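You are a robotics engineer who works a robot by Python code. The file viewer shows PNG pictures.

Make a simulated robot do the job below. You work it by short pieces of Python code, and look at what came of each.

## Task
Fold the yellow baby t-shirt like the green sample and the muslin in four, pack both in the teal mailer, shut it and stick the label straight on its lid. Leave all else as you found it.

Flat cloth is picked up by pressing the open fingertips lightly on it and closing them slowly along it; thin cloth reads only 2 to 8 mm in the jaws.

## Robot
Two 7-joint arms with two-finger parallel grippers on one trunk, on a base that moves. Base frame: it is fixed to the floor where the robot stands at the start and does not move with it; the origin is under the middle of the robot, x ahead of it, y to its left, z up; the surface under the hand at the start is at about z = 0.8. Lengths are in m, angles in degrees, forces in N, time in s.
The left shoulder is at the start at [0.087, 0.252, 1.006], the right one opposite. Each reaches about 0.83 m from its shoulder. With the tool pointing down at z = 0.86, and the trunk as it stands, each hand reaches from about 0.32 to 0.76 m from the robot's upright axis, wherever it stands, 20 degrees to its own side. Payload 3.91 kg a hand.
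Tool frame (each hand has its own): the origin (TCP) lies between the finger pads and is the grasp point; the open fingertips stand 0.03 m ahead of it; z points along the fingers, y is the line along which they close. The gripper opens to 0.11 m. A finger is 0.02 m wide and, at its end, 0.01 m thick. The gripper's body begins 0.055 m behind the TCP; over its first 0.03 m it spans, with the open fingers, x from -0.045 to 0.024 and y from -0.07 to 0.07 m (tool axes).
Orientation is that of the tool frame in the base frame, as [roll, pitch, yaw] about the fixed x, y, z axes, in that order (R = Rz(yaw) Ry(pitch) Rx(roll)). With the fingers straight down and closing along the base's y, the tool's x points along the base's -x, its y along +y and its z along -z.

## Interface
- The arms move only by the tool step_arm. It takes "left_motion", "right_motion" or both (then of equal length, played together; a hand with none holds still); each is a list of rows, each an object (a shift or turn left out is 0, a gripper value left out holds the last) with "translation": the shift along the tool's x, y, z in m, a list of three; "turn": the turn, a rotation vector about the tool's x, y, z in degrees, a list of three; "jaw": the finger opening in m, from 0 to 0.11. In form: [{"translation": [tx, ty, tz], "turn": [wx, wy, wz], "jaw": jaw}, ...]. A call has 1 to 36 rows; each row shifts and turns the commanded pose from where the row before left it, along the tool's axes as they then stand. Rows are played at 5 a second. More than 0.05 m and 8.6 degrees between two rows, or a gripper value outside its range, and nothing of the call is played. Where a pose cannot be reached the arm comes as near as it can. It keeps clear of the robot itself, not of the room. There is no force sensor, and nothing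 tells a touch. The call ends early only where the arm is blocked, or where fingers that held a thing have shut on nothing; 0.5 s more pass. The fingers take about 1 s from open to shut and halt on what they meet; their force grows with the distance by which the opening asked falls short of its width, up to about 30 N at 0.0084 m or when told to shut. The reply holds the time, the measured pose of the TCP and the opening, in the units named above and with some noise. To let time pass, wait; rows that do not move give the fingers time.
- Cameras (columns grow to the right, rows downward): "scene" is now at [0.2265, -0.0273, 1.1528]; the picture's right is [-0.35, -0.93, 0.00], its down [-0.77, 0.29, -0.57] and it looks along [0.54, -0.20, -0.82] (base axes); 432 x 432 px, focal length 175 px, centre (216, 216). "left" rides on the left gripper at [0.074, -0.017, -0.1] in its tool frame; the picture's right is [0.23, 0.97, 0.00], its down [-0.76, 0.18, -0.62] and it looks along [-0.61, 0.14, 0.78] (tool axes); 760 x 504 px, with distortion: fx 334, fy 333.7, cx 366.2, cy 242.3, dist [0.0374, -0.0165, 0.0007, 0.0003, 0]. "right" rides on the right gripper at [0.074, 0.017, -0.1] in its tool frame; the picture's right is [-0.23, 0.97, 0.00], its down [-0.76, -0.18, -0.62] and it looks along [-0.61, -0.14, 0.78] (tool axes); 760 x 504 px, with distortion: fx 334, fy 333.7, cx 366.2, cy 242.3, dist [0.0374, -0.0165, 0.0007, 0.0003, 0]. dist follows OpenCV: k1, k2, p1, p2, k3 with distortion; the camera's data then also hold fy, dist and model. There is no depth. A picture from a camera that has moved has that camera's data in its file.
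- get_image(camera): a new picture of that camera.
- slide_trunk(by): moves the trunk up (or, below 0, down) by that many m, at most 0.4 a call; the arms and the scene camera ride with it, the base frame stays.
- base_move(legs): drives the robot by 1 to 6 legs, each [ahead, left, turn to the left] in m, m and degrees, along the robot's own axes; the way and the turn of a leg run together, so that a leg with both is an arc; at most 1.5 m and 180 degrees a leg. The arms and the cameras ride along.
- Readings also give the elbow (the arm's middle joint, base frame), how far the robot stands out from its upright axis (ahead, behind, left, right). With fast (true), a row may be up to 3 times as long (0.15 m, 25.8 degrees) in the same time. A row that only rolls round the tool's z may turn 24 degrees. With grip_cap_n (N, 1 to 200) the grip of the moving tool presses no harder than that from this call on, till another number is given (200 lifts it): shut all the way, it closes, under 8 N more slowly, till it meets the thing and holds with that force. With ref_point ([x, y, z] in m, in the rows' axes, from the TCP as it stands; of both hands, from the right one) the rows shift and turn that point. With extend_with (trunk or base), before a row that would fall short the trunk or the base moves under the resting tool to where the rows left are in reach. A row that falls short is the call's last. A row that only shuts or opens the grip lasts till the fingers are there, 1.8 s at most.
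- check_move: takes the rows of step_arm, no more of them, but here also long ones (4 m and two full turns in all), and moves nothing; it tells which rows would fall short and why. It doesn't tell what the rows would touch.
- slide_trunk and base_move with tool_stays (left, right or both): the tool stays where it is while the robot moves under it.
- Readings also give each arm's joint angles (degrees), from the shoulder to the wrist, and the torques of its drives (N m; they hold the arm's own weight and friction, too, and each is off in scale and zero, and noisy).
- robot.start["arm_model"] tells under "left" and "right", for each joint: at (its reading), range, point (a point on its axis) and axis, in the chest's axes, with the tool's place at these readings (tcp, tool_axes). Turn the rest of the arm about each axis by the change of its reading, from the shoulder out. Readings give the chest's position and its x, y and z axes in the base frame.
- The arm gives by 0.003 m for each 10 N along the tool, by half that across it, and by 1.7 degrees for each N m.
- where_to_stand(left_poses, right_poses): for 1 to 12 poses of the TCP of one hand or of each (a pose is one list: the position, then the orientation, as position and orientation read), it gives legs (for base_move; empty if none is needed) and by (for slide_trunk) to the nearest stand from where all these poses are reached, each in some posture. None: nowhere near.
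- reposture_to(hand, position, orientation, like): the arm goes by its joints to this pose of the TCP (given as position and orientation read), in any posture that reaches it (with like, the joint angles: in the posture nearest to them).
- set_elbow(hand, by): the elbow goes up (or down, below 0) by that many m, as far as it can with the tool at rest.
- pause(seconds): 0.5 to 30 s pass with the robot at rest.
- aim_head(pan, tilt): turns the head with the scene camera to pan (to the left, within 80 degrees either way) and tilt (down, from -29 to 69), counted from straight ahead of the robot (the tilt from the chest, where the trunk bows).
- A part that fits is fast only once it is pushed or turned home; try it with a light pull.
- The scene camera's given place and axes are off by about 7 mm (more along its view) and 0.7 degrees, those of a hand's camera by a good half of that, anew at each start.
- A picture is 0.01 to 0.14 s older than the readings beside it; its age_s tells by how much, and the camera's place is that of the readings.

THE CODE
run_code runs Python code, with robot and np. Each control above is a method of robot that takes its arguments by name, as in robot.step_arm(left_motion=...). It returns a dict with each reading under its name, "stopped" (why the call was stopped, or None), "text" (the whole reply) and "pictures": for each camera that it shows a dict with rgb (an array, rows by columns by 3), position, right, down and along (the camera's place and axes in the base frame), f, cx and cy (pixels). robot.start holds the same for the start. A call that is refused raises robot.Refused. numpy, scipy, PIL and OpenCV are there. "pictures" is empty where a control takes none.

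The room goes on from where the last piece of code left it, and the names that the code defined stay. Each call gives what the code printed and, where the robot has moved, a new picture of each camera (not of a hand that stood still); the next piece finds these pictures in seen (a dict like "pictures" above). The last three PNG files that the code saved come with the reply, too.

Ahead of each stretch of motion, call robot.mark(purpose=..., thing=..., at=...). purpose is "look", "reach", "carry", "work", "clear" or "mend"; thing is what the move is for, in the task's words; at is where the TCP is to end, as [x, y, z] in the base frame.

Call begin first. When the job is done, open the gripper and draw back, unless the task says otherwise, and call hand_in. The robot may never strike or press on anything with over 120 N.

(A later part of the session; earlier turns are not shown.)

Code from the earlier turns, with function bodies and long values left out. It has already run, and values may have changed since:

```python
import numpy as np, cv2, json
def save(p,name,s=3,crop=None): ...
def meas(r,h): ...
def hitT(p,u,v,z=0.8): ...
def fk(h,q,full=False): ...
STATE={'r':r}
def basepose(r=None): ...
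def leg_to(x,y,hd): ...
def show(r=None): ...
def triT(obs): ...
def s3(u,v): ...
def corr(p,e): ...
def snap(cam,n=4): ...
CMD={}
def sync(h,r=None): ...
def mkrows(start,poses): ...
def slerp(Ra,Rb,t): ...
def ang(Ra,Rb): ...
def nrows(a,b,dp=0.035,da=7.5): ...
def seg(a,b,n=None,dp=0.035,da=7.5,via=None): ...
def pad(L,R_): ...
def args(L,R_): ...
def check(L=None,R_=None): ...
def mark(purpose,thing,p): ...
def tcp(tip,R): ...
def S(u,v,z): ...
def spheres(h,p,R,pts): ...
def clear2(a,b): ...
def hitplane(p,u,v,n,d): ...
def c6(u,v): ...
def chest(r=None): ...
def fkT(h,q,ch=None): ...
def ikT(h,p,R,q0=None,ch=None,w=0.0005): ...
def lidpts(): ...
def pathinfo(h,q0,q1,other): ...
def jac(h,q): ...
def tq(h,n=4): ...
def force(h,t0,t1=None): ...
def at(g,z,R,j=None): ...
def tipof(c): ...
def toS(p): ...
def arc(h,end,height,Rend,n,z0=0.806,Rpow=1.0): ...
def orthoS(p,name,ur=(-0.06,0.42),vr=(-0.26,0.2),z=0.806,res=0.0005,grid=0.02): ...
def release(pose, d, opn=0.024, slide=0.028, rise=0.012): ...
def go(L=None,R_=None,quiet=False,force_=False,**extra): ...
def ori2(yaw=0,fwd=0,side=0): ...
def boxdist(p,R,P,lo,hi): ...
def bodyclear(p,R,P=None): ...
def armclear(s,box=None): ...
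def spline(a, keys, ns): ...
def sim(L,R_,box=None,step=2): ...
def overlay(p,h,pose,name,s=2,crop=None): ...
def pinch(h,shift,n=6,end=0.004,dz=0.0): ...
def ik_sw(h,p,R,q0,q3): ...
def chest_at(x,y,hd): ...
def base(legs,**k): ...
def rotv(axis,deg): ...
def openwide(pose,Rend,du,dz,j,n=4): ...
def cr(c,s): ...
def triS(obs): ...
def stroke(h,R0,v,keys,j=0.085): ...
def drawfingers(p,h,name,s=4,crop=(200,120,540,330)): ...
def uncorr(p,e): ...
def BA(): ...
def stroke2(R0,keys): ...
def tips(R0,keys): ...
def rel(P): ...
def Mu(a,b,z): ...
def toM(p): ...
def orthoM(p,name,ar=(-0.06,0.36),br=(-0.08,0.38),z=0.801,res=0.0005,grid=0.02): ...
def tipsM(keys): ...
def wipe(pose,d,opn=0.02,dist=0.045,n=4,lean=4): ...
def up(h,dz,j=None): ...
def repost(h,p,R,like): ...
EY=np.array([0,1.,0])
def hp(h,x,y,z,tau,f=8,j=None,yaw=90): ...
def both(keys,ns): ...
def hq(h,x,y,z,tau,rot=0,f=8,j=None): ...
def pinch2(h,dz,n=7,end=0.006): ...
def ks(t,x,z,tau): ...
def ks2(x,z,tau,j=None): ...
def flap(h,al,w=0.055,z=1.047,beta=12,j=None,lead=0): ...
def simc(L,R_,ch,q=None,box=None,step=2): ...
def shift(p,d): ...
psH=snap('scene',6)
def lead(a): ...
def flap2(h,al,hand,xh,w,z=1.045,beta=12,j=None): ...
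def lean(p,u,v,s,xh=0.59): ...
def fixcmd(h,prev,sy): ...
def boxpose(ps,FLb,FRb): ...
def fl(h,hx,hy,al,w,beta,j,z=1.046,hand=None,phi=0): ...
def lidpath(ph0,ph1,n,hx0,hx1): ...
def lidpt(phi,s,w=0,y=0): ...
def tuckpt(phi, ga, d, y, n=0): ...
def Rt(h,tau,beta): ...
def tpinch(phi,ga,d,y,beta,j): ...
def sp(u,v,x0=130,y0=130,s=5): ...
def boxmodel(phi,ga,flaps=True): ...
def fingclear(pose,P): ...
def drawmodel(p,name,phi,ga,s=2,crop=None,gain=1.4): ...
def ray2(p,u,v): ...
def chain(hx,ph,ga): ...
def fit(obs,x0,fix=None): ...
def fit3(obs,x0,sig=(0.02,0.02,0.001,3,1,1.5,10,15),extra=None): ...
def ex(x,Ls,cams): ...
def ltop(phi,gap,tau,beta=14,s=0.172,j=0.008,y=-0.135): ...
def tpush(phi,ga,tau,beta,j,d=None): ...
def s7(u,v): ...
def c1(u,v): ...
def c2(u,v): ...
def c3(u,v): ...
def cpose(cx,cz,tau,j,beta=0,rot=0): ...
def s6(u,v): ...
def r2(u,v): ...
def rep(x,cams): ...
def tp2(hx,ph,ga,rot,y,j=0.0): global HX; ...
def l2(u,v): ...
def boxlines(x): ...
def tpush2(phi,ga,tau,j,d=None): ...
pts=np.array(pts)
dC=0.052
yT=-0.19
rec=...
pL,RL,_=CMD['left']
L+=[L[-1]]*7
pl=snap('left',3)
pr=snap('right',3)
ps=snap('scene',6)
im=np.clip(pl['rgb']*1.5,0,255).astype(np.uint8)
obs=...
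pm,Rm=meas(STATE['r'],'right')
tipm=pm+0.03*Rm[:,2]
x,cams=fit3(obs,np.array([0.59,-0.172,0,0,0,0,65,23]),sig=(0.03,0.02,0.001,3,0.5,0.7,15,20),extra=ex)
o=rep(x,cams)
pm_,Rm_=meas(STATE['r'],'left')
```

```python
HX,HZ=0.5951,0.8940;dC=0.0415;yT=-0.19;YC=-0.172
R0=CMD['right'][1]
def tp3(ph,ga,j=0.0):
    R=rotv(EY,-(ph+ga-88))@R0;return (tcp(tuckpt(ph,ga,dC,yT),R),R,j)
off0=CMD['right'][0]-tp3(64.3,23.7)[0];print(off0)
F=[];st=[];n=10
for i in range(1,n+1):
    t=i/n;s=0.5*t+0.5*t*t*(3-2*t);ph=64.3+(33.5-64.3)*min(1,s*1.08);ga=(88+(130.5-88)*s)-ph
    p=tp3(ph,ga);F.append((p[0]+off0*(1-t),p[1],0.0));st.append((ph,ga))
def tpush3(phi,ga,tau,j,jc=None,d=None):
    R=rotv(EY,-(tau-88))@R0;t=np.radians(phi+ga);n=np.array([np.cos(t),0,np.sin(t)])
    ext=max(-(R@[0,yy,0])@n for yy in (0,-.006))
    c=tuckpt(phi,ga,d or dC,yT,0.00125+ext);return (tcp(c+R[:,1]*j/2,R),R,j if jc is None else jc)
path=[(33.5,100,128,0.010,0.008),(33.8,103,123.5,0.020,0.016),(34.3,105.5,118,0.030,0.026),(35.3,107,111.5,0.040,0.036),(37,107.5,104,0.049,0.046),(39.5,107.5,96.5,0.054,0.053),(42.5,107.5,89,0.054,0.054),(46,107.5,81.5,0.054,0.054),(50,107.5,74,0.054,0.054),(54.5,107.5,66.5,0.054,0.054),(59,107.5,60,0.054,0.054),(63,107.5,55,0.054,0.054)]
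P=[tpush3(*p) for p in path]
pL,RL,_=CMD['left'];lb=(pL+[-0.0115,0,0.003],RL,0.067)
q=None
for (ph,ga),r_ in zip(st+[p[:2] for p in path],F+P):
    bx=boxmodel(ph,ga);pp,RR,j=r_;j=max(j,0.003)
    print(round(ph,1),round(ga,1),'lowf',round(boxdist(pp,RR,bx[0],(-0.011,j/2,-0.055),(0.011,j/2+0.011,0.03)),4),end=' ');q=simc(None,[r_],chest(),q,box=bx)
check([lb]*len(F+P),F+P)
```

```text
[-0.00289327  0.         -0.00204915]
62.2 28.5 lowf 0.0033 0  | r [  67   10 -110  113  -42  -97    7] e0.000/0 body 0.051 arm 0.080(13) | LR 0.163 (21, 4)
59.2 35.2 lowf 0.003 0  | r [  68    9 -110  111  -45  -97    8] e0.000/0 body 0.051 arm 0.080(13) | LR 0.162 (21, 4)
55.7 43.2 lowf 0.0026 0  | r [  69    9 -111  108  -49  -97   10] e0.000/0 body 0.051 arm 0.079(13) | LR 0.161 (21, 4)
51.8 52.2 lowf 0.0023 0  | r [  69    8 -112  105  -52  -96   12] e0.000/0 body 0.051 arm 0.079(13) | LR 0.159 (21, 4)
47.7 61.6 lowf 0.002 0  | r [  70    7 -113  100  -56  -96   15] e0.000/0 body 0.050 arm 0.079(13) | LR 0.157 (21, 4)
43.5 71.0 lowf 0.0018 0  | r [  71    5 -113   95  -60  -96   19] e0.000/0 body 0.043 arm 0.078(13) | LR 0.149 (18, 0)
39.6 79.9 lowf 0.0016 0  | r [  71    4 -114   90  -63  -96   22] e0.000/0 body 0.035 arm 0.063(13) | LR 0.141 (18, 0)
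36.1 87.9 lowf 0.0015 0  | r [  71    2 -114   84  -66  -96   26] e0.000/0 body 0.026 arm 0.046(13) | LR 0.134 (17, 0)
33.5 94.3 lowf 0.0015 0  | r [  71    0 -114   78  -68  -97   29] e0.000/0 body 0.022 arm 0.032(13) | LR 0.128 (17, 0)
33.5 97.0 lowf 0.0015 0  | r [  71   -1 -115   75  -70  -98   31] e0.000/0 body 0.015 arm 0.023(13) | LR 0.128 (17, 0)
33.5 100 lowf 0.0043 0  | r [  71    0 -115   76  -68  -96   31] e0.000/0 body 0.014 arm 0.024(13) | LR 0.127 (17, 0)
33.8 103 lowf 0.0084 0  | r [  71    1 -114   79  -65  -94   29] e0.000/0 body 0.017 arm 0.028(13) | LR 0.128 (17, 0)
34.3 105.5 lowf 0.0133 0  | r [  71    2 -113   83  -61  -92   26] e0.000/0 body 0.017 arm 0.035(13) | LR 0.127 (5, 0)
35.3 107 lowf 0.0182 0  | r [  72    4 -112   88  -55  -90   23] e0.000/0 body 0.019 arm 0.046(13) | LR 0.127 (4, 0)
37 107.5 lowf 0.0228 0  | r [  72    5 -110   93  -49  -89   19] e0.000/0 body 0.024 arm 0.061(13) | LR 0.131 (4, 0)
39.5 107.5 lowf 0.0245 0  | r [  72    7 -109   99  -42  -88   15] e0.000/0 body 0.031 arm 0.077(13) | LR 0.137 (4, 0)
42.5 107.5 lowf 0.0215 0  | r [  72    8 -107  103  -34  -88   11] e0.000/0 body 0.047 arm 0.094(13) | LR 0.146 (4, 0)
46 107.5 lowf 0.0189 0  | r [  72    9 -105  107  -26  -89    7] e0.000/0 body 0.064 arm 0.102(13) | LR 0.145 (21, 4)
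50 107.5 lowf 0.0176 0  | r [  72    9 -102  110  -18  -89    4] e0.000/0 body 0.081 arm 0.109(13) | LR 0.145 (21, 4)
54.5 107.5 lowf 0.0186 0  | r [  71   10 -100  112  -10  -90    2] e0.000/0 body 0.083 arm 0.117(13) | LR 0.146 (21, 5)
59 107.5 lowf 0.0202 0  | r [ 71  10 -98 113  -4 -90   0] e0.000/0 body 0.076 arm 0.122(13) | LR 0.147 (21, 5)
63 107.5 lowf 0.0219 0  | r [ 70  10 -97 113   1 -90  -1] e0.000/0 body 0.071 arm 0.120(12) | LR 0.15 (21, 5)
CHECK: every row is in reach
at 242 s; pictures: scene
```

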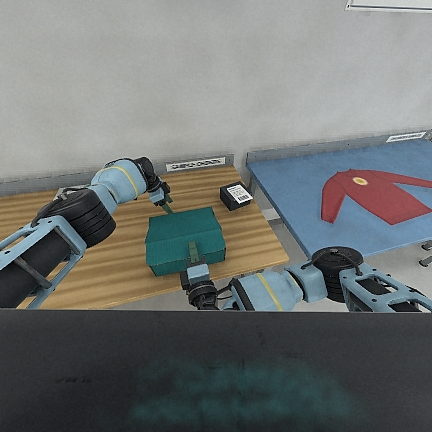

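```python
L=seg(CMD['left'],lb,3);L+=[L[-1]]*(len(F)-3)
mark('work','teal mailer tuck flap',F[-1][0])
go(L,F)
pl=snap('left',3); pr=snap('right',3);ps=snap('scene',6)
im=np.clip(ps['rgb']*1.3,0,255).astype(np.uint8);save(im,'s.png',6,(120,170,280,300))
im=np.clip(pr['rgb']*1.9,0,255).astype(np.uint8);save(im,'r.png',2,(250,0,760,330))
im=np.clip(pl['rgb']*1.5,0,255).astype(np.uint8);save(im,'l.png',2,(150,0,600,330))
```

```text
left err mm [ 0.7 -0.   0.3] deg 0.2 jaw 0.0665
right err mm [-0.9 -0.8  2. ] deg 0.8 jaw 0.0022
t 244.7 stopped None base [ -0.047  -0.149 -14.9  ] chest [-0.1006, -0.1184, 1.2455]
left [ 0.6317 -0.1247  0.9055] z [-0.   -0.34 -0.94] y [ 1. -0. -0.] jaw 0.0665 q [84.3, 15.6, -77.1, 31.8, 92.4, -70.3, -64.3] tq [21.2, -1.5, 4.84, 1.36, 0.68, -0.3, 0.2] elb [0.36 0.07 1.15]
right [ 0.4242 -0.1908  1.0243] z [ 0.75 -0.    0.66] y [ 0.66 -0.   -0.75] jaw 0.0022 q [70.7, -0.9, -114.6, 74.3, -70.6, -98.1, 31.2] tq [13.92, -4.08, 5.35, 1.27, -0.32, 0.38, -0.14] elb [ 0.19 -0.44  1.06]
at 245 s; pictures: scene, right, left, s.png, r.png, l.png
```

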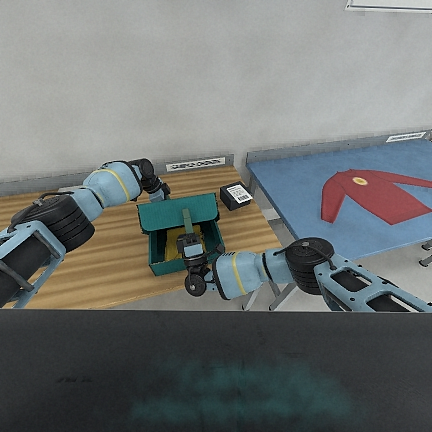

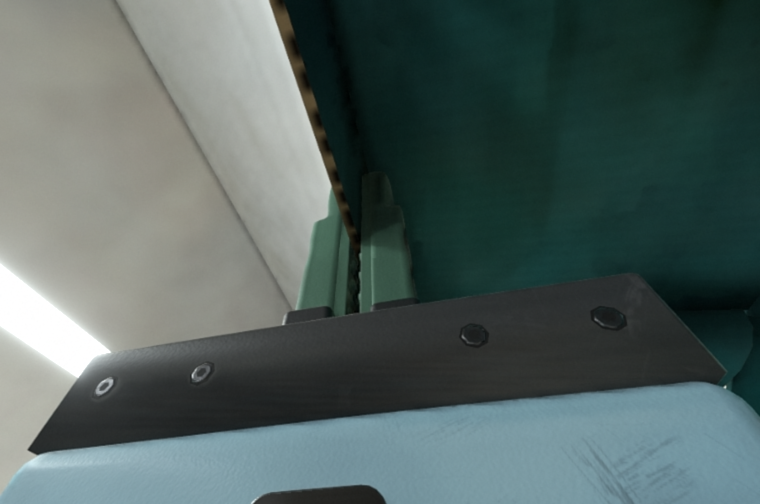

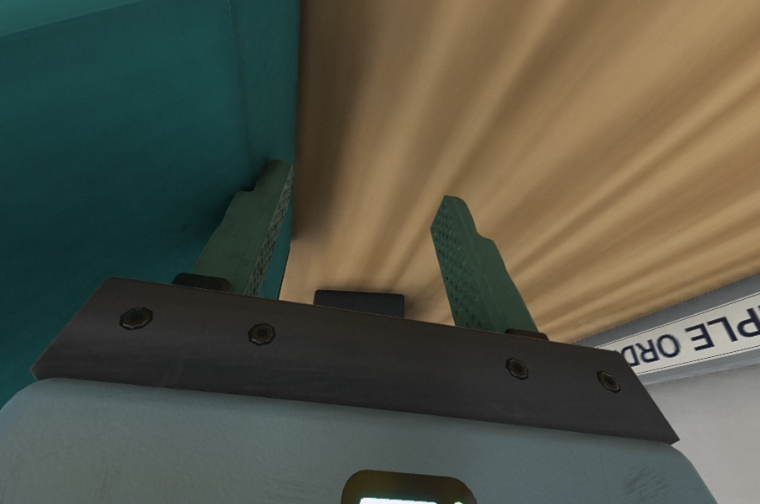

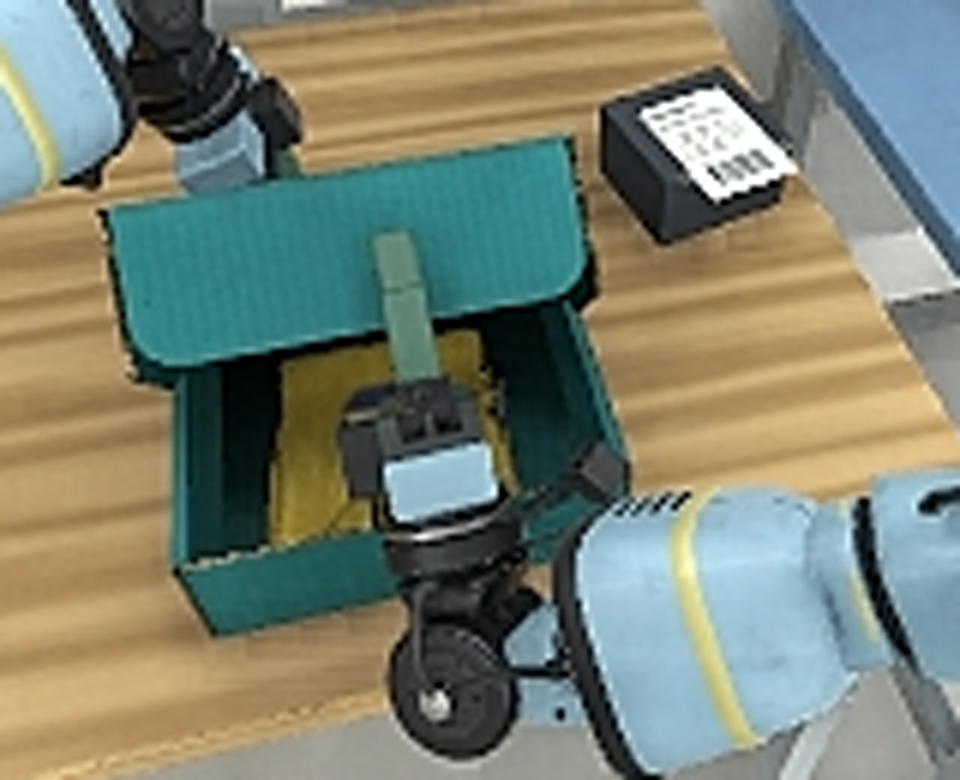

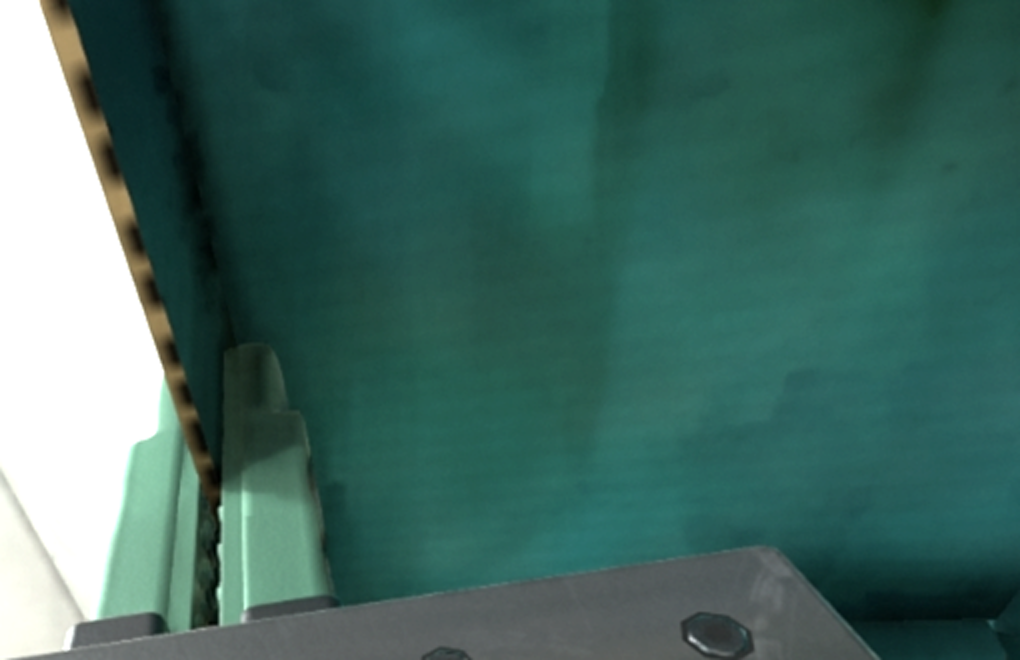

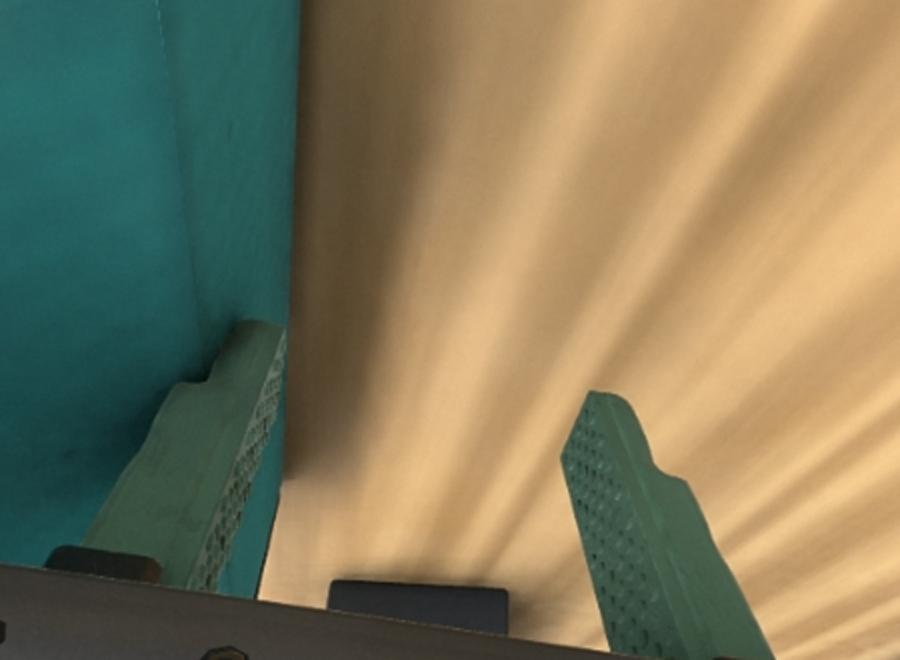

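```python
obs=[('r','edge',*r2(55,0)),('r','edge',*r2(140,280)),('r','edge',*r2(207,480)),('r','crease',*r2(155,0)),('r','crease',*r2(236,335)),
 ('l','hinge',*l2(155,5)),('l','hinge',*l2(183,200)),('l','hinge',*l2(203,340)),('l','bfoot',*l2(301,5)),('l','bfoot',*l2(290,310)),
 ('s','crease',*s6(118,208)),('s','crease',*s6(560,139)),('s','edge',*s6(190,366)),('s','edge',*s6(545,300)),('s','wall',*s6(200,564)),('s','wall',*s6(360,530)),
 ('s','foot',*s6(230,634)),('s','foot',*s6(380,602)),('s','cornFL',*s6(213,635)),('s','cornFL',*s6(172,567)),('s','tuckL',*s6(112,230)),('s','tuckL',*s6(128,320)),('s','tuckR',*s6(568,150)),('s','tuckR',*s6(586,240))]
pm,Rm=meas(STATE['r'],'right');tipm=pm+0.03*Rm[:,2]
x,cams=fit3(obs,np.array([0.59,-0.172,0,0,0,0,33.5,97]),sig=(0.03,0.02,0.001,3,0.5,0.5,15,20),extra=ex)
o=rep(x,cams);print(tipm,'d',np.linalg.norm(o['r']['crease']-tipm[[0,2]]))
zc=o['s']['hinge'][1]+0.176*np.cos(np.radians(x[6]))-0.079*np.sin(np.radians(x[6]))
print('L corner',hitT(*s6(134,378),zc),'R corner',hitT(*s6(597,294),zc),'expected x',o['s']['hinge'][0]-0.176*np.sin(np.radians(x[6]))-0.079*np.cos(np.radians(x[6])))
im=np.clip(ps['rgb']*2.2,0,255).astype(np.uint8);save(im,'s.png',10,(132,188,228,250))
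```

```text
box [ 0.5886 -0.171  -0.     -0.3171 -0.1223 -0.429  33.6552 96.3955]
l offset [-0.0024  0.     -0.0022]
r offset [ 0.0052 -0.      0.0017]
s offset [-0.0028  0.0001 -0.    ]
res [ 0.7 -0.1  0.   1.2  0.5  0.1 -0.3 -0.7  0.6  0.4 -1.2 -0.6  1.1  1.
  0.7  1.2 -1.6 -0.1 -0.6 -0.3 -0.4 -0.4 -0.3  0.3]
l {'hinge': array([0.5857, 0.8898]), 'crease': array([0.4683, 1.0633]), 'edge': array([0.409 , 1.0127]), 'wall': array([0.3752, 0.8882])}
r {'hinge': array([0.593 , 0.8938]), 'crease': array([0.4756, 1.0673]), 'edge': array([0.4163, 1.0167]), 'wall': array([0.3825, 0.8923])}
s {'hinge': array([0.585 , 0.8921]), 'crease': array([0.4676, 1.0656]), 'edge': array([0.4083, 1.0149]), 'wall': array([0.3745, 0.8905])}
[ 0.44669532 -0.19090502  1.04410002] d 0.037063725140865526
L corner [ 0.42359028 -0.05062662  0.99481902] R corner [ 0.42122364 -0.2882595   0.99481902] expected x 0.4217033263707739
at 245 s; pictures: s.png
```

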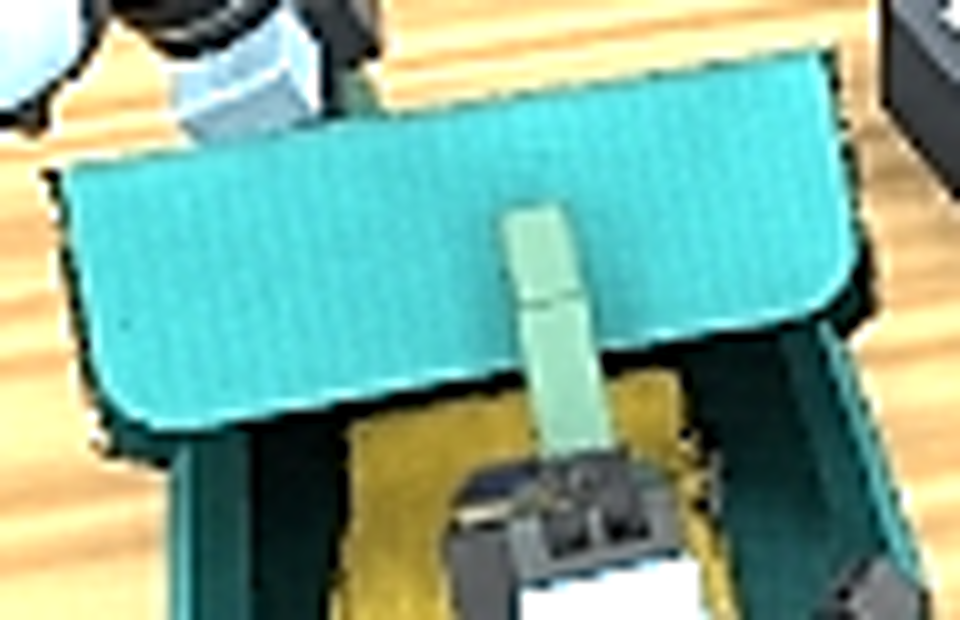

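```python
HX,HZ=0.5942,0.8940;dC=0.0405
P=[tpush3(*p) for p in path]
print((P[0][0]-CMD['right'][0]).round(4))
go(None,P[:7])
pl=snap('left',3); pr=snap('right',3);ps=snap('scene',6)
im=np.clip(ps['rgb']*1.3,0,255).astype(np.uint8);save(im,'s.png',6,(120,170,280,300))
```

```text
[ 0.0027  0.     -0.0029]
right err mm [-1.3 -0.5  2.1] deg 0.6 jaw 0.054
t 246.5 stopped None base [ -0.047  -0.149 -14.9  ] chest [-0.1012, -0.1179, 1.2457]
left [ 0.6316 -0.1246  0.906 ] z [-0.   -0.34 -0.94] y [ 1. -0. -0.] jaw 0.0667 q [84.3, 15.6, -77.0, 31.7, 92.4, -70.2, -64.3] tq [21.43, -0.56, 4.7, 1.85, 0.62, -0.33, 0.17] elb [0.36 0.07 1.15]
right [ 0.3996 -0.1905  0.9896] z [ 1.    0.   -0.01] y [-0.01  0.   -1.  ] jaw 0.054 q [70.7, 8.5, -105.7, 103.7, -35.5, -87.9, 10.0] tq [12.15, -3.15, 6.35, 2.04, -0.17, 0.39, -0.09] elb [ 0.17 -0.49  1.06]
at 247 s; pictures: scene, right, s.png
```

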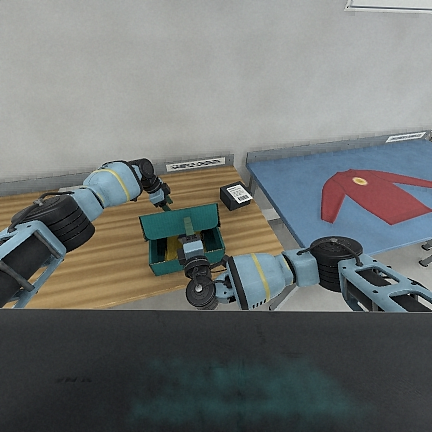

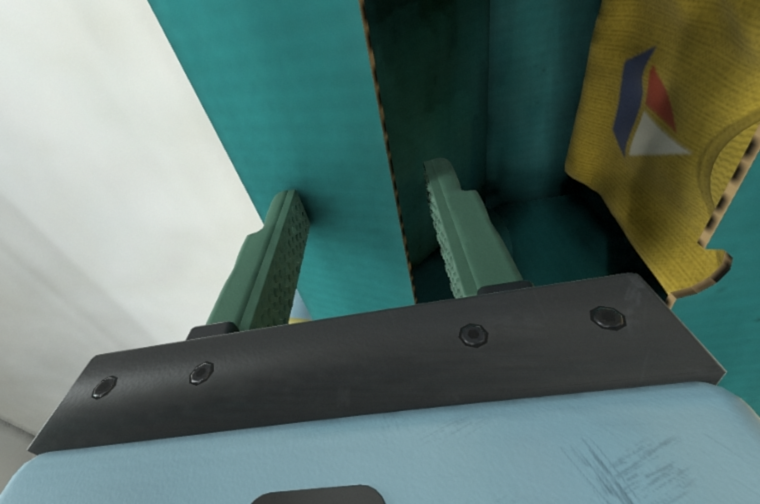

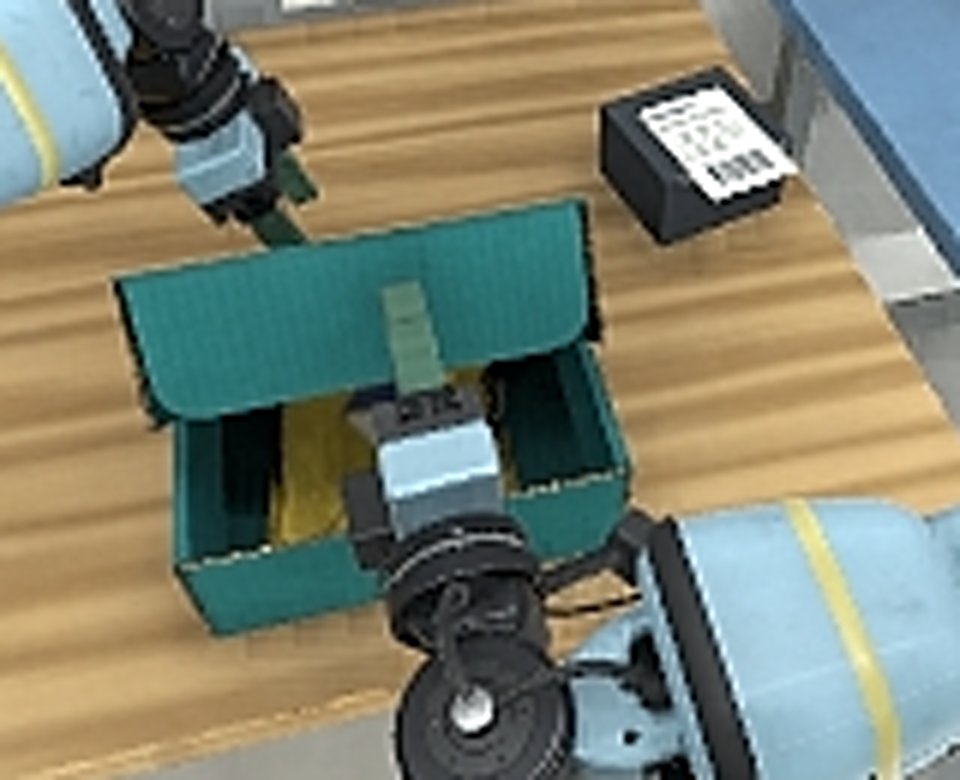

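```python
obs=[('r','edge',pr,362,3),('r','edge',pr,386,140),('r','edge',pr,415,298),('r','crease',pr,149,3),('r','crease',pr,262,218),('r','crease',pr,307,312),('r','hinge',pr,490,10),('r','hinge',pr,487,190),('r','wall',pr,757,148),('r','wall',pr,704,243),
 ('s','crease',*s6(128,278)),('s','crease',*s6(575,201)),('s','edge',*s6(200,418)),('s','edge',*s6(555,351)),('s','wall',*s6(200,564)),('s','wall',*s6(610,476)),
 ('s','foot',*s6(230,634)),('s','foot',*s6(380,602)),('s','cornFL',*s6(213,635)),('s','cornFL',*s6(172,567)),('s','cornFR',*s6(632,472))]
x,cams=fit3(obs,np.array([0.589,-0.171,0,0,0,0,42.5,105]),sig=(0.01,0.02,0.001,3,0.5,0.5,15,20))
o=rep(x,cams);pm,Rm=meas(STATE['r'],'right');c=pm+Rm@[0,-0.027,0.03];print(c,'d',np.linalg.norm(o['r']['crease']-c[[0,2]]),'rho',np.linalg.norm(o['r']['hinge']-c[[0,2]]),'tip radius',np.linalg.norm(o['r']['hinge']-o['r']['edge']))
```

```text
box [  0.5885  -0.1702  -0.      -0.2249   0.4026  -0.4621  42.823  110.132 ]
r offset [ 0.0024 -0.      0.    ]
s offset [-0.0024  0.     -0.0006]
res [ 1.2  0.6 -0.1 -0.5  0.3 -1.1  0.8 -0.5 -0.1 -1.  -0.5 -2.2  0.8  1.1
  1.2  1.2 -1.1  0.1 -0.9  0.   0.9]
r {'hinge': array([0.5901, 0.8921]), 'crease': array([0.4465, 1.0446]), 'edge': array([0.4116, 0.9748]), 'wall': array([0.3796, 0.8904])}
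s {'hinge': array([0.5853, 0.8915]), 'crease': array([0.4417, 1.044 ]), 'edge': array([0.4067, 0.9742]), 'wall': array([0.3748, 0.8898])}
[ 0.4297759  -0.19046146  1.0163899 ] d 0.03279489144677444 rho 0.20285905497220402 tip radius 0.19672706982009358
at 247 s; pictures: none, as the robot has not moved
```

```python
HX=0.593
path2=[(46,107.5,81.5,0.054),(50,107.5,74,0.054),(54.5,107,66.5,0.054),(59,106.5,60,0.054),(63,106,55,0.054),(67,106,52,0.054),(70.5,105.5,50,0.054),(73.5,104,49,0.054),(75.5,102.5,48,0.054)]
P=[tpush3(*p) for p in path2]
for p,r_ in zip(path2,P):
    pp,RR,j=r_;print(p,(pp+RR@[0,-j/2,0.03]).round(4),(pp+RR@[0,j/2,0.03]).round(4))
mark('work','teal mailer tuck flap',P[-1][0])
go(None,P)
pl=snap('left',3); pr=snap('right',3);ps=snap('scene',6)
im=np.clip(ps['rgb']*1.3,0,255).astype(np.uint8);save(im,'s.png',6,(120,170,280,300))
```

```text
(46, 107.5, 81.5, 0.054) [ 0.4231 -0.19    1.0038] [ 0.4151 -0.19    0.9504]
(50, 107.5, 74, 0.054) [ 0.4159 -0.19    0.9917] [ 0.401  -0.19    0.9398]
(54.5, 107, 66.5, 0.054) [ 0.4079 -0.19    0.9778] [ 0.3864 -0.19    0.9283]
(59, 106.5, 60, 0.054) [ 0.4005 -0.19    0.9634] [ 0.3735 -0.19    0.9166]
(63, 106, 55, 0.054) [ 0.395  -0.19    0.9501] [ 0.364  -0.19    0.9058]
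(67, 106, 52, 0.054) [ 0.3909 -0.19    0.9362] [ 0.3577 -0.19    0.8936]
(70.5, 105.5, 50, 0.054) [ 0.3879 -0.19    0.9239] [ 0.3532 -0.19    0.8825]
(73.5, 104, 49, 0.054) [ 0.3854 -0.19    0.9133] [ 0.35   -0.19    0.8725]
(75.5, 102.5, 48, 0.054) [ 0.3837 -0.19    0.9062] [ 0.3475 -0.19    0.866 ]
right err mm [-1.1  0.   0.4] deg 0.3 jaw 0.0533
t 248.8 stopped None base [ -0.047  -0.149 -14.9  ] chest [-0.1007, -0.1179, 1.2457]
left [ 0.6319 -0.1243  0.9057] z [-0.   -0.34 -0.94] y [ 1. -0. -0.] jaw 0.0667 q [84.3, 15.8, -77.1, 32.0, 92.3, -70.1, -64.1] tq [21.47, -0.71, 4.94, 1.92, 0.66, -0.16, 0.14] elb [0.36 0.07 1.15]
right [ 0.3422 -0.19    0.9066] z [ 0.75 -0.   -0.67] y [-0.67  0.   -0.75] jaw 0.0533 q [65.5, 10.5, -95.5, 110.7, 3.9, -88.7, -3.8] tq [12.46, -2.34, 6.8, 3.15, -0.76, 0.19, -0.06] elb [ 0.16 -0.5   1.04]
at 249 s; pictures: scene, right, s.png
```

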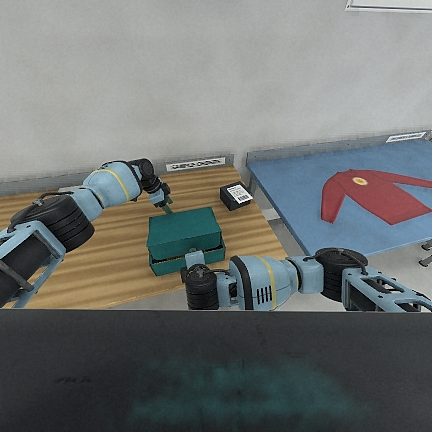

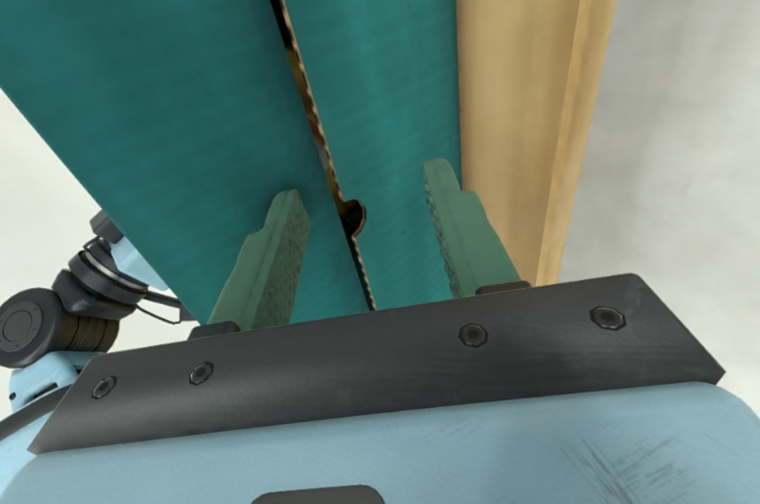

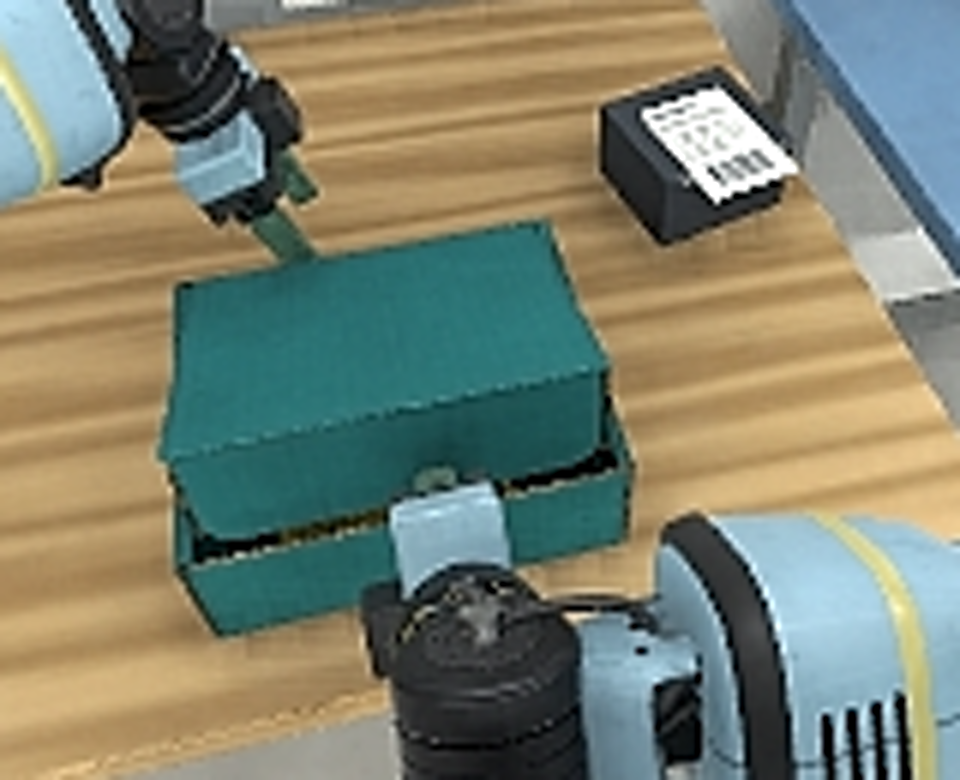

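```python
obs=[('r','edge',pr,271,3),('r','edge',pr,309,130),('r','edge',pr,346,235),('r','crease',pr,2,90),('r','crease',pr,100,205),('r','crease',pr,195,322),('r','wall',pr,283,3),('r','wall',pr,324,140),('r','wall',pr,372,303),('r','foot',pr,456,5),('r','foot',pr,462,185),
 ('s','crease',*s6(175,456)),('s','crease',*s6(595,371)),('s','edge',*s6(230,539)),('s','edge',*s6(560,462)),('s','wall',*s6(200,564)),('s','wall',*s6(610,476)),('s','hinge',*s6(190,284)),('s','hinge',*s6(540,221)),
 ('s','foot',*s6(230,634)),('s','foot',*s6(620,546)),('s','cornFL',*s6(213,635)),('s','cornFL',*s6(172,567)),('s','cornFR',*s6(632,472))]
x,cams=fit3(obs,np.array([0.589,-0.171,0,0,0,0,68,105]),sig=(0.01,0.02,0.001,3,0.5,0.5,15,20))
o=rep(x,cams);pm,Rm=meas(STATE['r'],'right');c=pm+Rm@[0,-0.0267,0.03];c2_=pm+Rm@[0,-0.0367,0.03];print(c,c2_,'d',np.linalg.norm(o['r']['crease']-c2_[[0,2]]),'rho',np.linalg.norm(o['r']['hinge']-c2_[[0,2]]),'tip radius',np.linalg.norm(o['r']['hinge']-o['r']['edge']))
im=np.clip(pr['rgb']*2.0,0,255).astype(np.uint8);save(im,'r.png',4,(220,60,440,320))
im=np.clip(pl['rgb']*1.5,0,255).astype(np.uint8);save(im,'l.png',1.3)
```

```text
box [ 5.891000e-01 -1.700000e-01 -2.000000e-04  2.540000e-02  3.223000e-01
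 -4.540000e-01  6.817080e+01  1.076801e+02]
r offset [ 0.0012  0.     -0.0013]
s offset [-0.0012  0.     -0.0024]
res [ 2.4  0.8  1.5 -0.5 -0.2 -1.3  1.   0.3 -1.6 -0.6 -2.4 -0.3 -0.8  0.4
 -2.8  1.2  2.2  1.5 -0.7 -1.   0.5 -0.5  0.4  0.1]
r {'hinge': array([0.5896, 0.8905]), 'crease': array([0.3945, 0.9668]), 'edge': array([0.3895, 0.889 ]), 'wall': array([0.3791, 0.8888])}
s {'hinge': array([0.5873, 0.8894]), 'crease': array([0.3922, 0.9658]), 'edge': array([0.3872, 0.888 ]), 'wall': array([0.3768, 0.8878])}
[ 0.38240407 -0.19005851  0.90657833] [ 0.38905637 -0.19007012  0.91404471] d 0.05303540032820091 rho 0.20192102884970495 tip radius 0.20010562210992475
at 249 s; pictures: r.png, l.png
```

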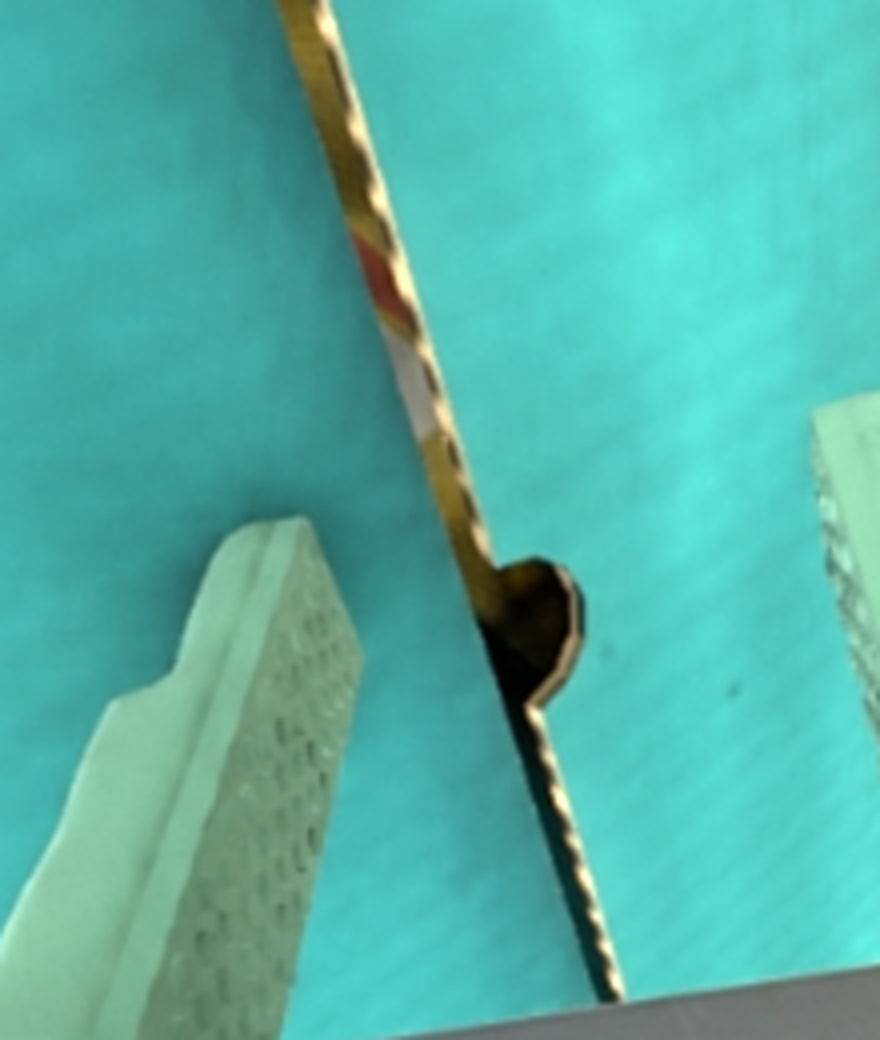

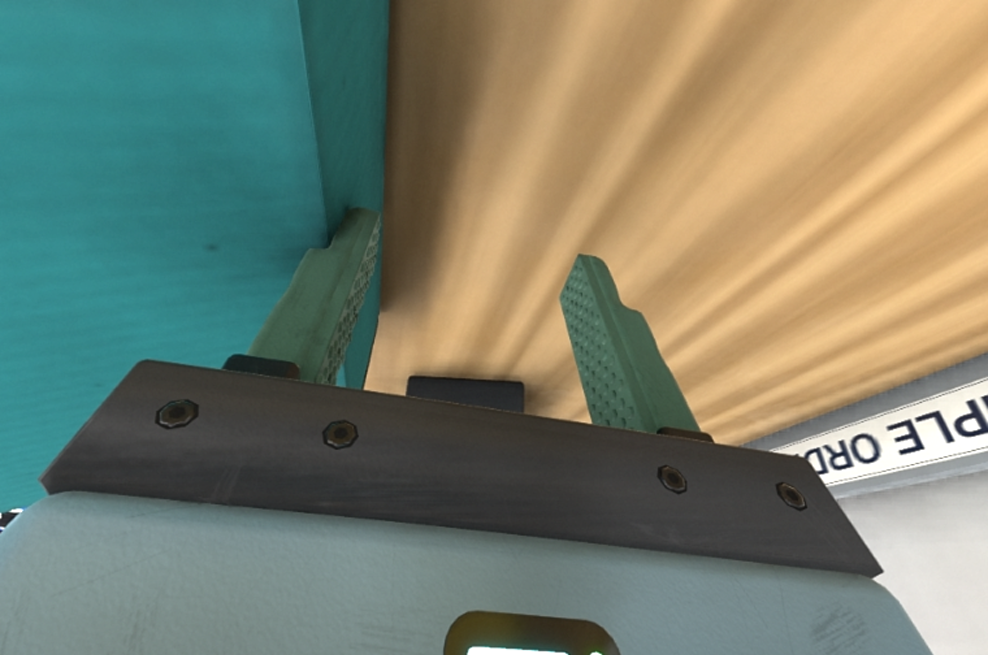

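```python
p0,R0_,j0=CMD['right']
P=[(p0+[0,0,-0.005],R0_,j0),(p0+[-0.0005,0,-0.0095],R0_,j0),(p0+[-0.002,0,-0.0105],R0_,j0),(p0+[-0.004,0,-0.0095],R0_,j0)]
go(None,P)
pl=snap('left',3); pr=snap('right',3);ps=snap('scene',6)
im=np.clip(ps['rgb']*1.3,0,255).astype(np.uint8);save(im,'s.png',6,(120,170,280,300))
im=np.clip(pr['rgb']*1.6,0,255).astype(np.uint8);save(im,'r.png',4,(220,60,440,320))
```

```text
right err mm [-1.  -0.  -0.1] deg 0.2 jaw 0.0533
t 249.9 stopped None base [ -0.047  -0.149 -14.9  ] chest [-0.1008, -0.1179, 1.2459]
left [ 0.6319 -0.1243  0.9055] z [-0.   -0.34 -0.94] y [ 1. -0. -0.] jaw 0.0667 q [84.2, 15.6, -77.0, 31.7, 92.4, -70.1, -64.3] tq [22.17, -1.02, 4.79, 1.36, 0.59, -0.15, 0.15] elb [0.36 0.07 1.15]
right [ 0.3383 -0.19    0.8966] z [ 0.75 -0.   -0.67] y [-0.67  0.   -0.75] jaw 0.0533 q [65.2, 10.5, -97.0, 110.0, 3.3, -87.9, -2.4] tq [12.9, -2.86, 7.12, 3.64, -0.91, 0.0, -0.05] elb [ 0.16 -0.5   1.04]
at 250 s; pictures: scene, right, s.png, r.png
```

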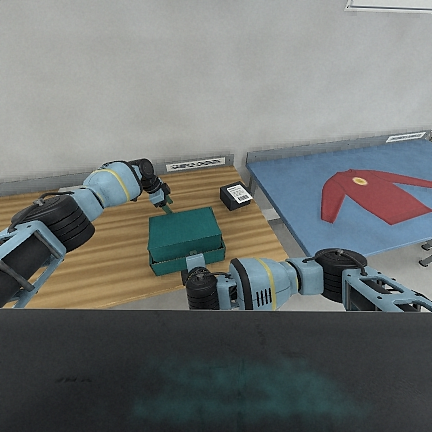

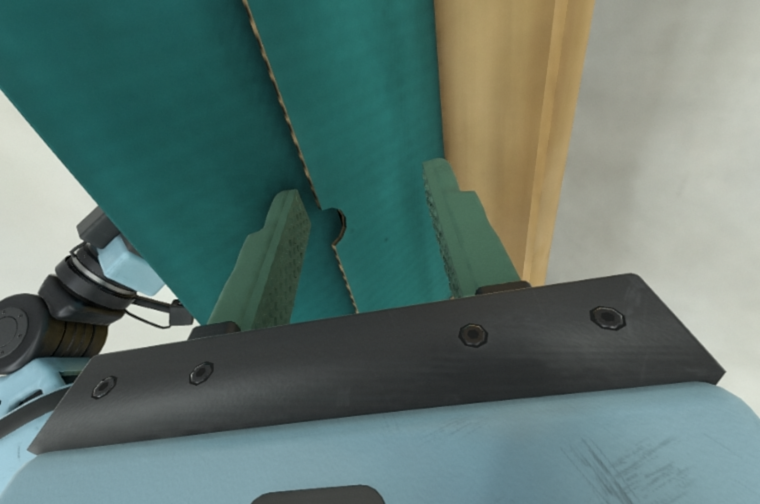

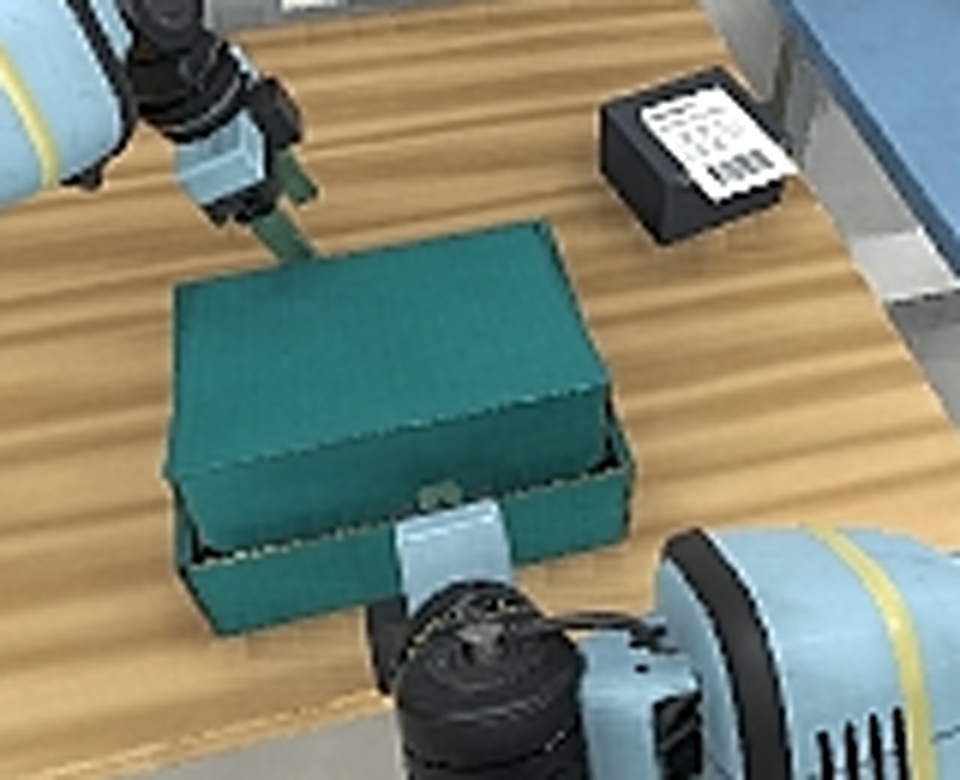

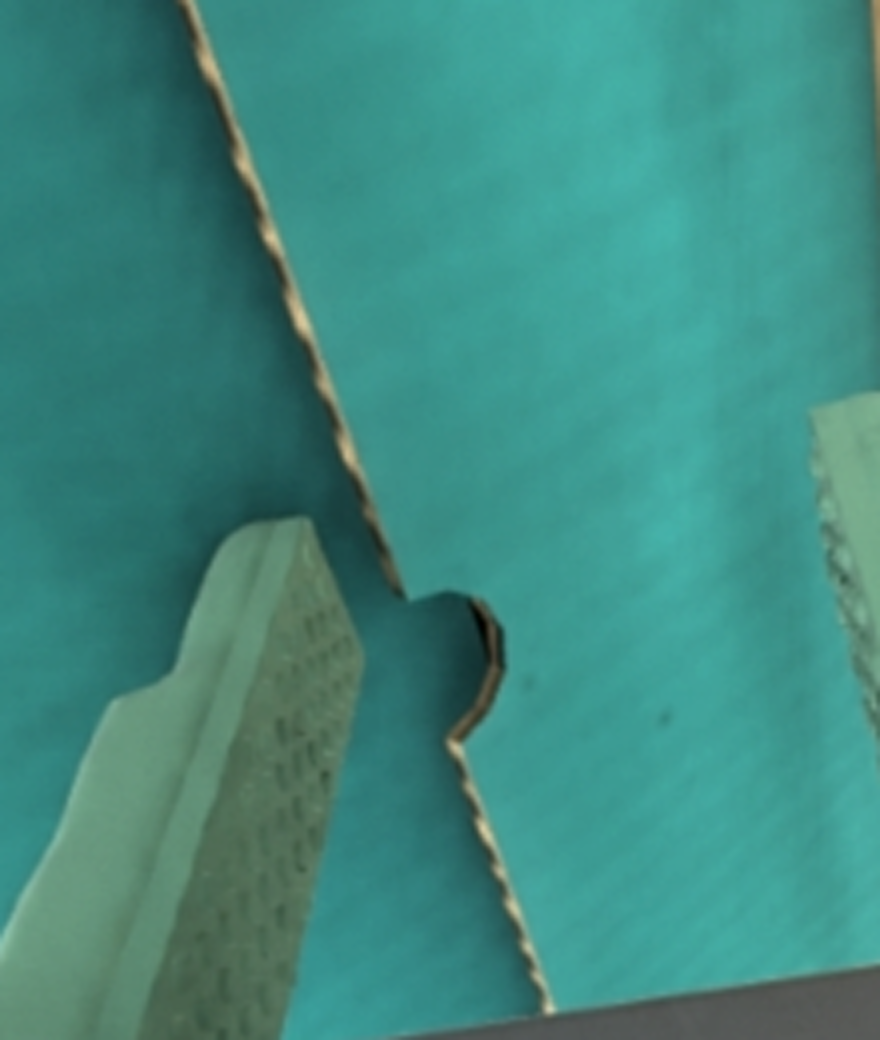

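```python
pL,RL,_=CMD['left'];Rp=Rt('left',0,8)
def lp(x,z,y=-0.16,R=Rp,j=0.03): return (tcp([x,y,z],R),R,j)
L=spline(CMD['left'],[(pL+[0.002,0,0.035],RL,0.06),lp(0.55,0.965,-0.145,slerp(RL,Rp,0.5),0.042),lp(0.455,0.975,-0.158),lp(0.432,0.953)],[2,3,3,3])
n1=len(L)
L+=[lp(0.429,0.940),lp(0.426,0.927),lp(0.424,0.914),lp(0.423,0.904),lp(0.4225,0.897),lp(0.4225,0.892)]
p0,R0_,j0=CMD['right'];ax=-R0_[:,2]
R_=[CMD['right']]*(n1-1)+[(p0+[-0.004,0,0.001],R0_,j0),(p0+[-0.014,-0.002,0.004],R0_,j0),(p0+[-0.028,-0.010,0.008],R0_,j0),(p0+[-0.040,-0.025,0.011],R0_,j0),(p0+[-0.047,-0.045,0.013],R0_,j0),(p0+[-0.050,-0.062,0.014],R0_,j0),(p0+[-0.050,-0.072,0.014],R0_,j0)]
HX,HZ=0.586,0.890;bx=boxmodel(71,102)
print([fingclear(p,bx[0]) for p in L[:n1]])
sim(L,R_,box=bx,step=2);check(L,R_)
```

```text
[0.0065, 0.018, 0.0331, 0.0425, 0.0463, 0.0439, 0.0369, 0.0283, 0.0184, 0.0091, 0.0002]
0  | l [ 86  16 -77  32  93 -72 -64] e0.000 body 0.065 arm 0.088(13) | r [ 65  11 -97 110   4 -88  -3] e0.000 body 0.051 arm 0.107(12) | LR 0.206 (22, 15)
2  | l [ 88  23 -79  49  90 -74 -52] e0.000 body 0.095 arm 0.122(13) | r [ 65  11 -97 110   4 -88  -3] e0.000 body 0.051 arm 0.107(12) | LR 0.207 (4, 4)
4  | l [ 90  30 -81  74  87 -78 -33] e0.000 body 0.109 arm 0.137(13) | r [ 65  11 -97 110   4 -88  -3] e0.000 body 0.051 arm 0.107(12) | LR 0.154 (4, 4)
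6  | l [ 91  33 -83  91  84 -82 -18] e0.000 body 0.101 arm 0.130(13) | r [ 65  11 -97 110   4 -88  -3] e0.000 body 0.051 arm 0.107(12) | LR 0.099 (4, 4)
8  | l [ 91  33 -84  99  82 -83 -10] e0.000 body 0.092 arm 0.115(13) | r [ 65  11 -97 110   4 -88  -3] e0.000 body 0.051 arm 0.107(12) | LR 0.064 (4, 4)
10  | l [ 89  34 -85 100  80 -82  -9] e0.000 body 0.076 arm 0.096(13) | r [ 65  11 -97 111   3 -88  -2] e0.000 body 0.055 arm 0.112(12) | LR 0.049 (4, 4)
12  | l [ 87  33 -86 100  78 -80  -8] e0.000 body 0.050 arm 0.070(13) | r [ 65  13 -98 116   2 -92  -2] e0.000 body 0.079 arm 0.136(12) | LR 0.048 (4, 4)
14  | l [ 85  33 -88 100  76 -77  -8] e0.000 body 0.027 arm 0.047(13) | r [ 65  20 -99 124   1 -92  -1] e0.000 body 0.098 arm 0.156(12) | LR 0.07 (4, 4)
16  | l [ 84  33 -88  99  75 -76  -9] e0.000 body 0.015 arm 0.035(13) | r [ 66  25 -99 127   1 -90  -1] e0.000 body 0.101 arm 0.159(12) | LR 0.088 (4, 4)
CHECK: every row is in reach
at 250 s; pictures: scene
```

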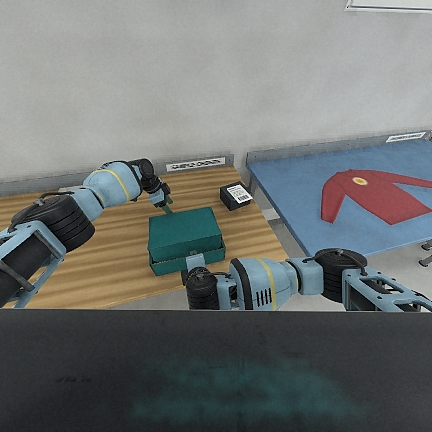

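```python
mark('work','teal mailer lid',L[-1][0])
go(L,R_)
pl=snap('left',3); pr=snap('right',3);ps=snap('scene',6)
im=np.clip(ps['rgb']*1.3,0,255).astype(np.uint8);save(im,'s.png',6,(120,170,280,300))
```

```text
left err mm [ 0.6  0.4 -0. ] deg 0.3 jaw 0.0298
right err mm [-1.  -0.2 -0.3] deg 0.2 jaw 0.0535
t 253.8 stopped None base [ -0.047  -0.149 -14.9  ] chest [-0.1008, -0.1178, 1.2459]
left [ 0.4231 -0.1554  0.9217] z [ 0.   -0.14 -0.99] y [ 1. -0.  0.] jaw 0.0298 q [84.5, 32.9, -89.5, 99.1, 75.0, -75.6, -8.5] tq [17.3, -0.14, 7.93, 1.14, 0.12, 0.05, 0.21] elb [0.35 0.17 1.15]
right [ 0.2883 -0.2622  0.9104] z [ 0.75  0.   -0.67] y [-0.67 -0.   -0.75] jaw 0.0535 q [65.4, 24.7, -99.4, 126.7, 0.5, -90.4, -1.2] tq [11.38, -0.12, 5.99, 4.46, -0.9, -0.1, -0.03] elb [ 0.12 -0.57  1.05]
at 254 s; pictures: scene, right, left, s.png
```

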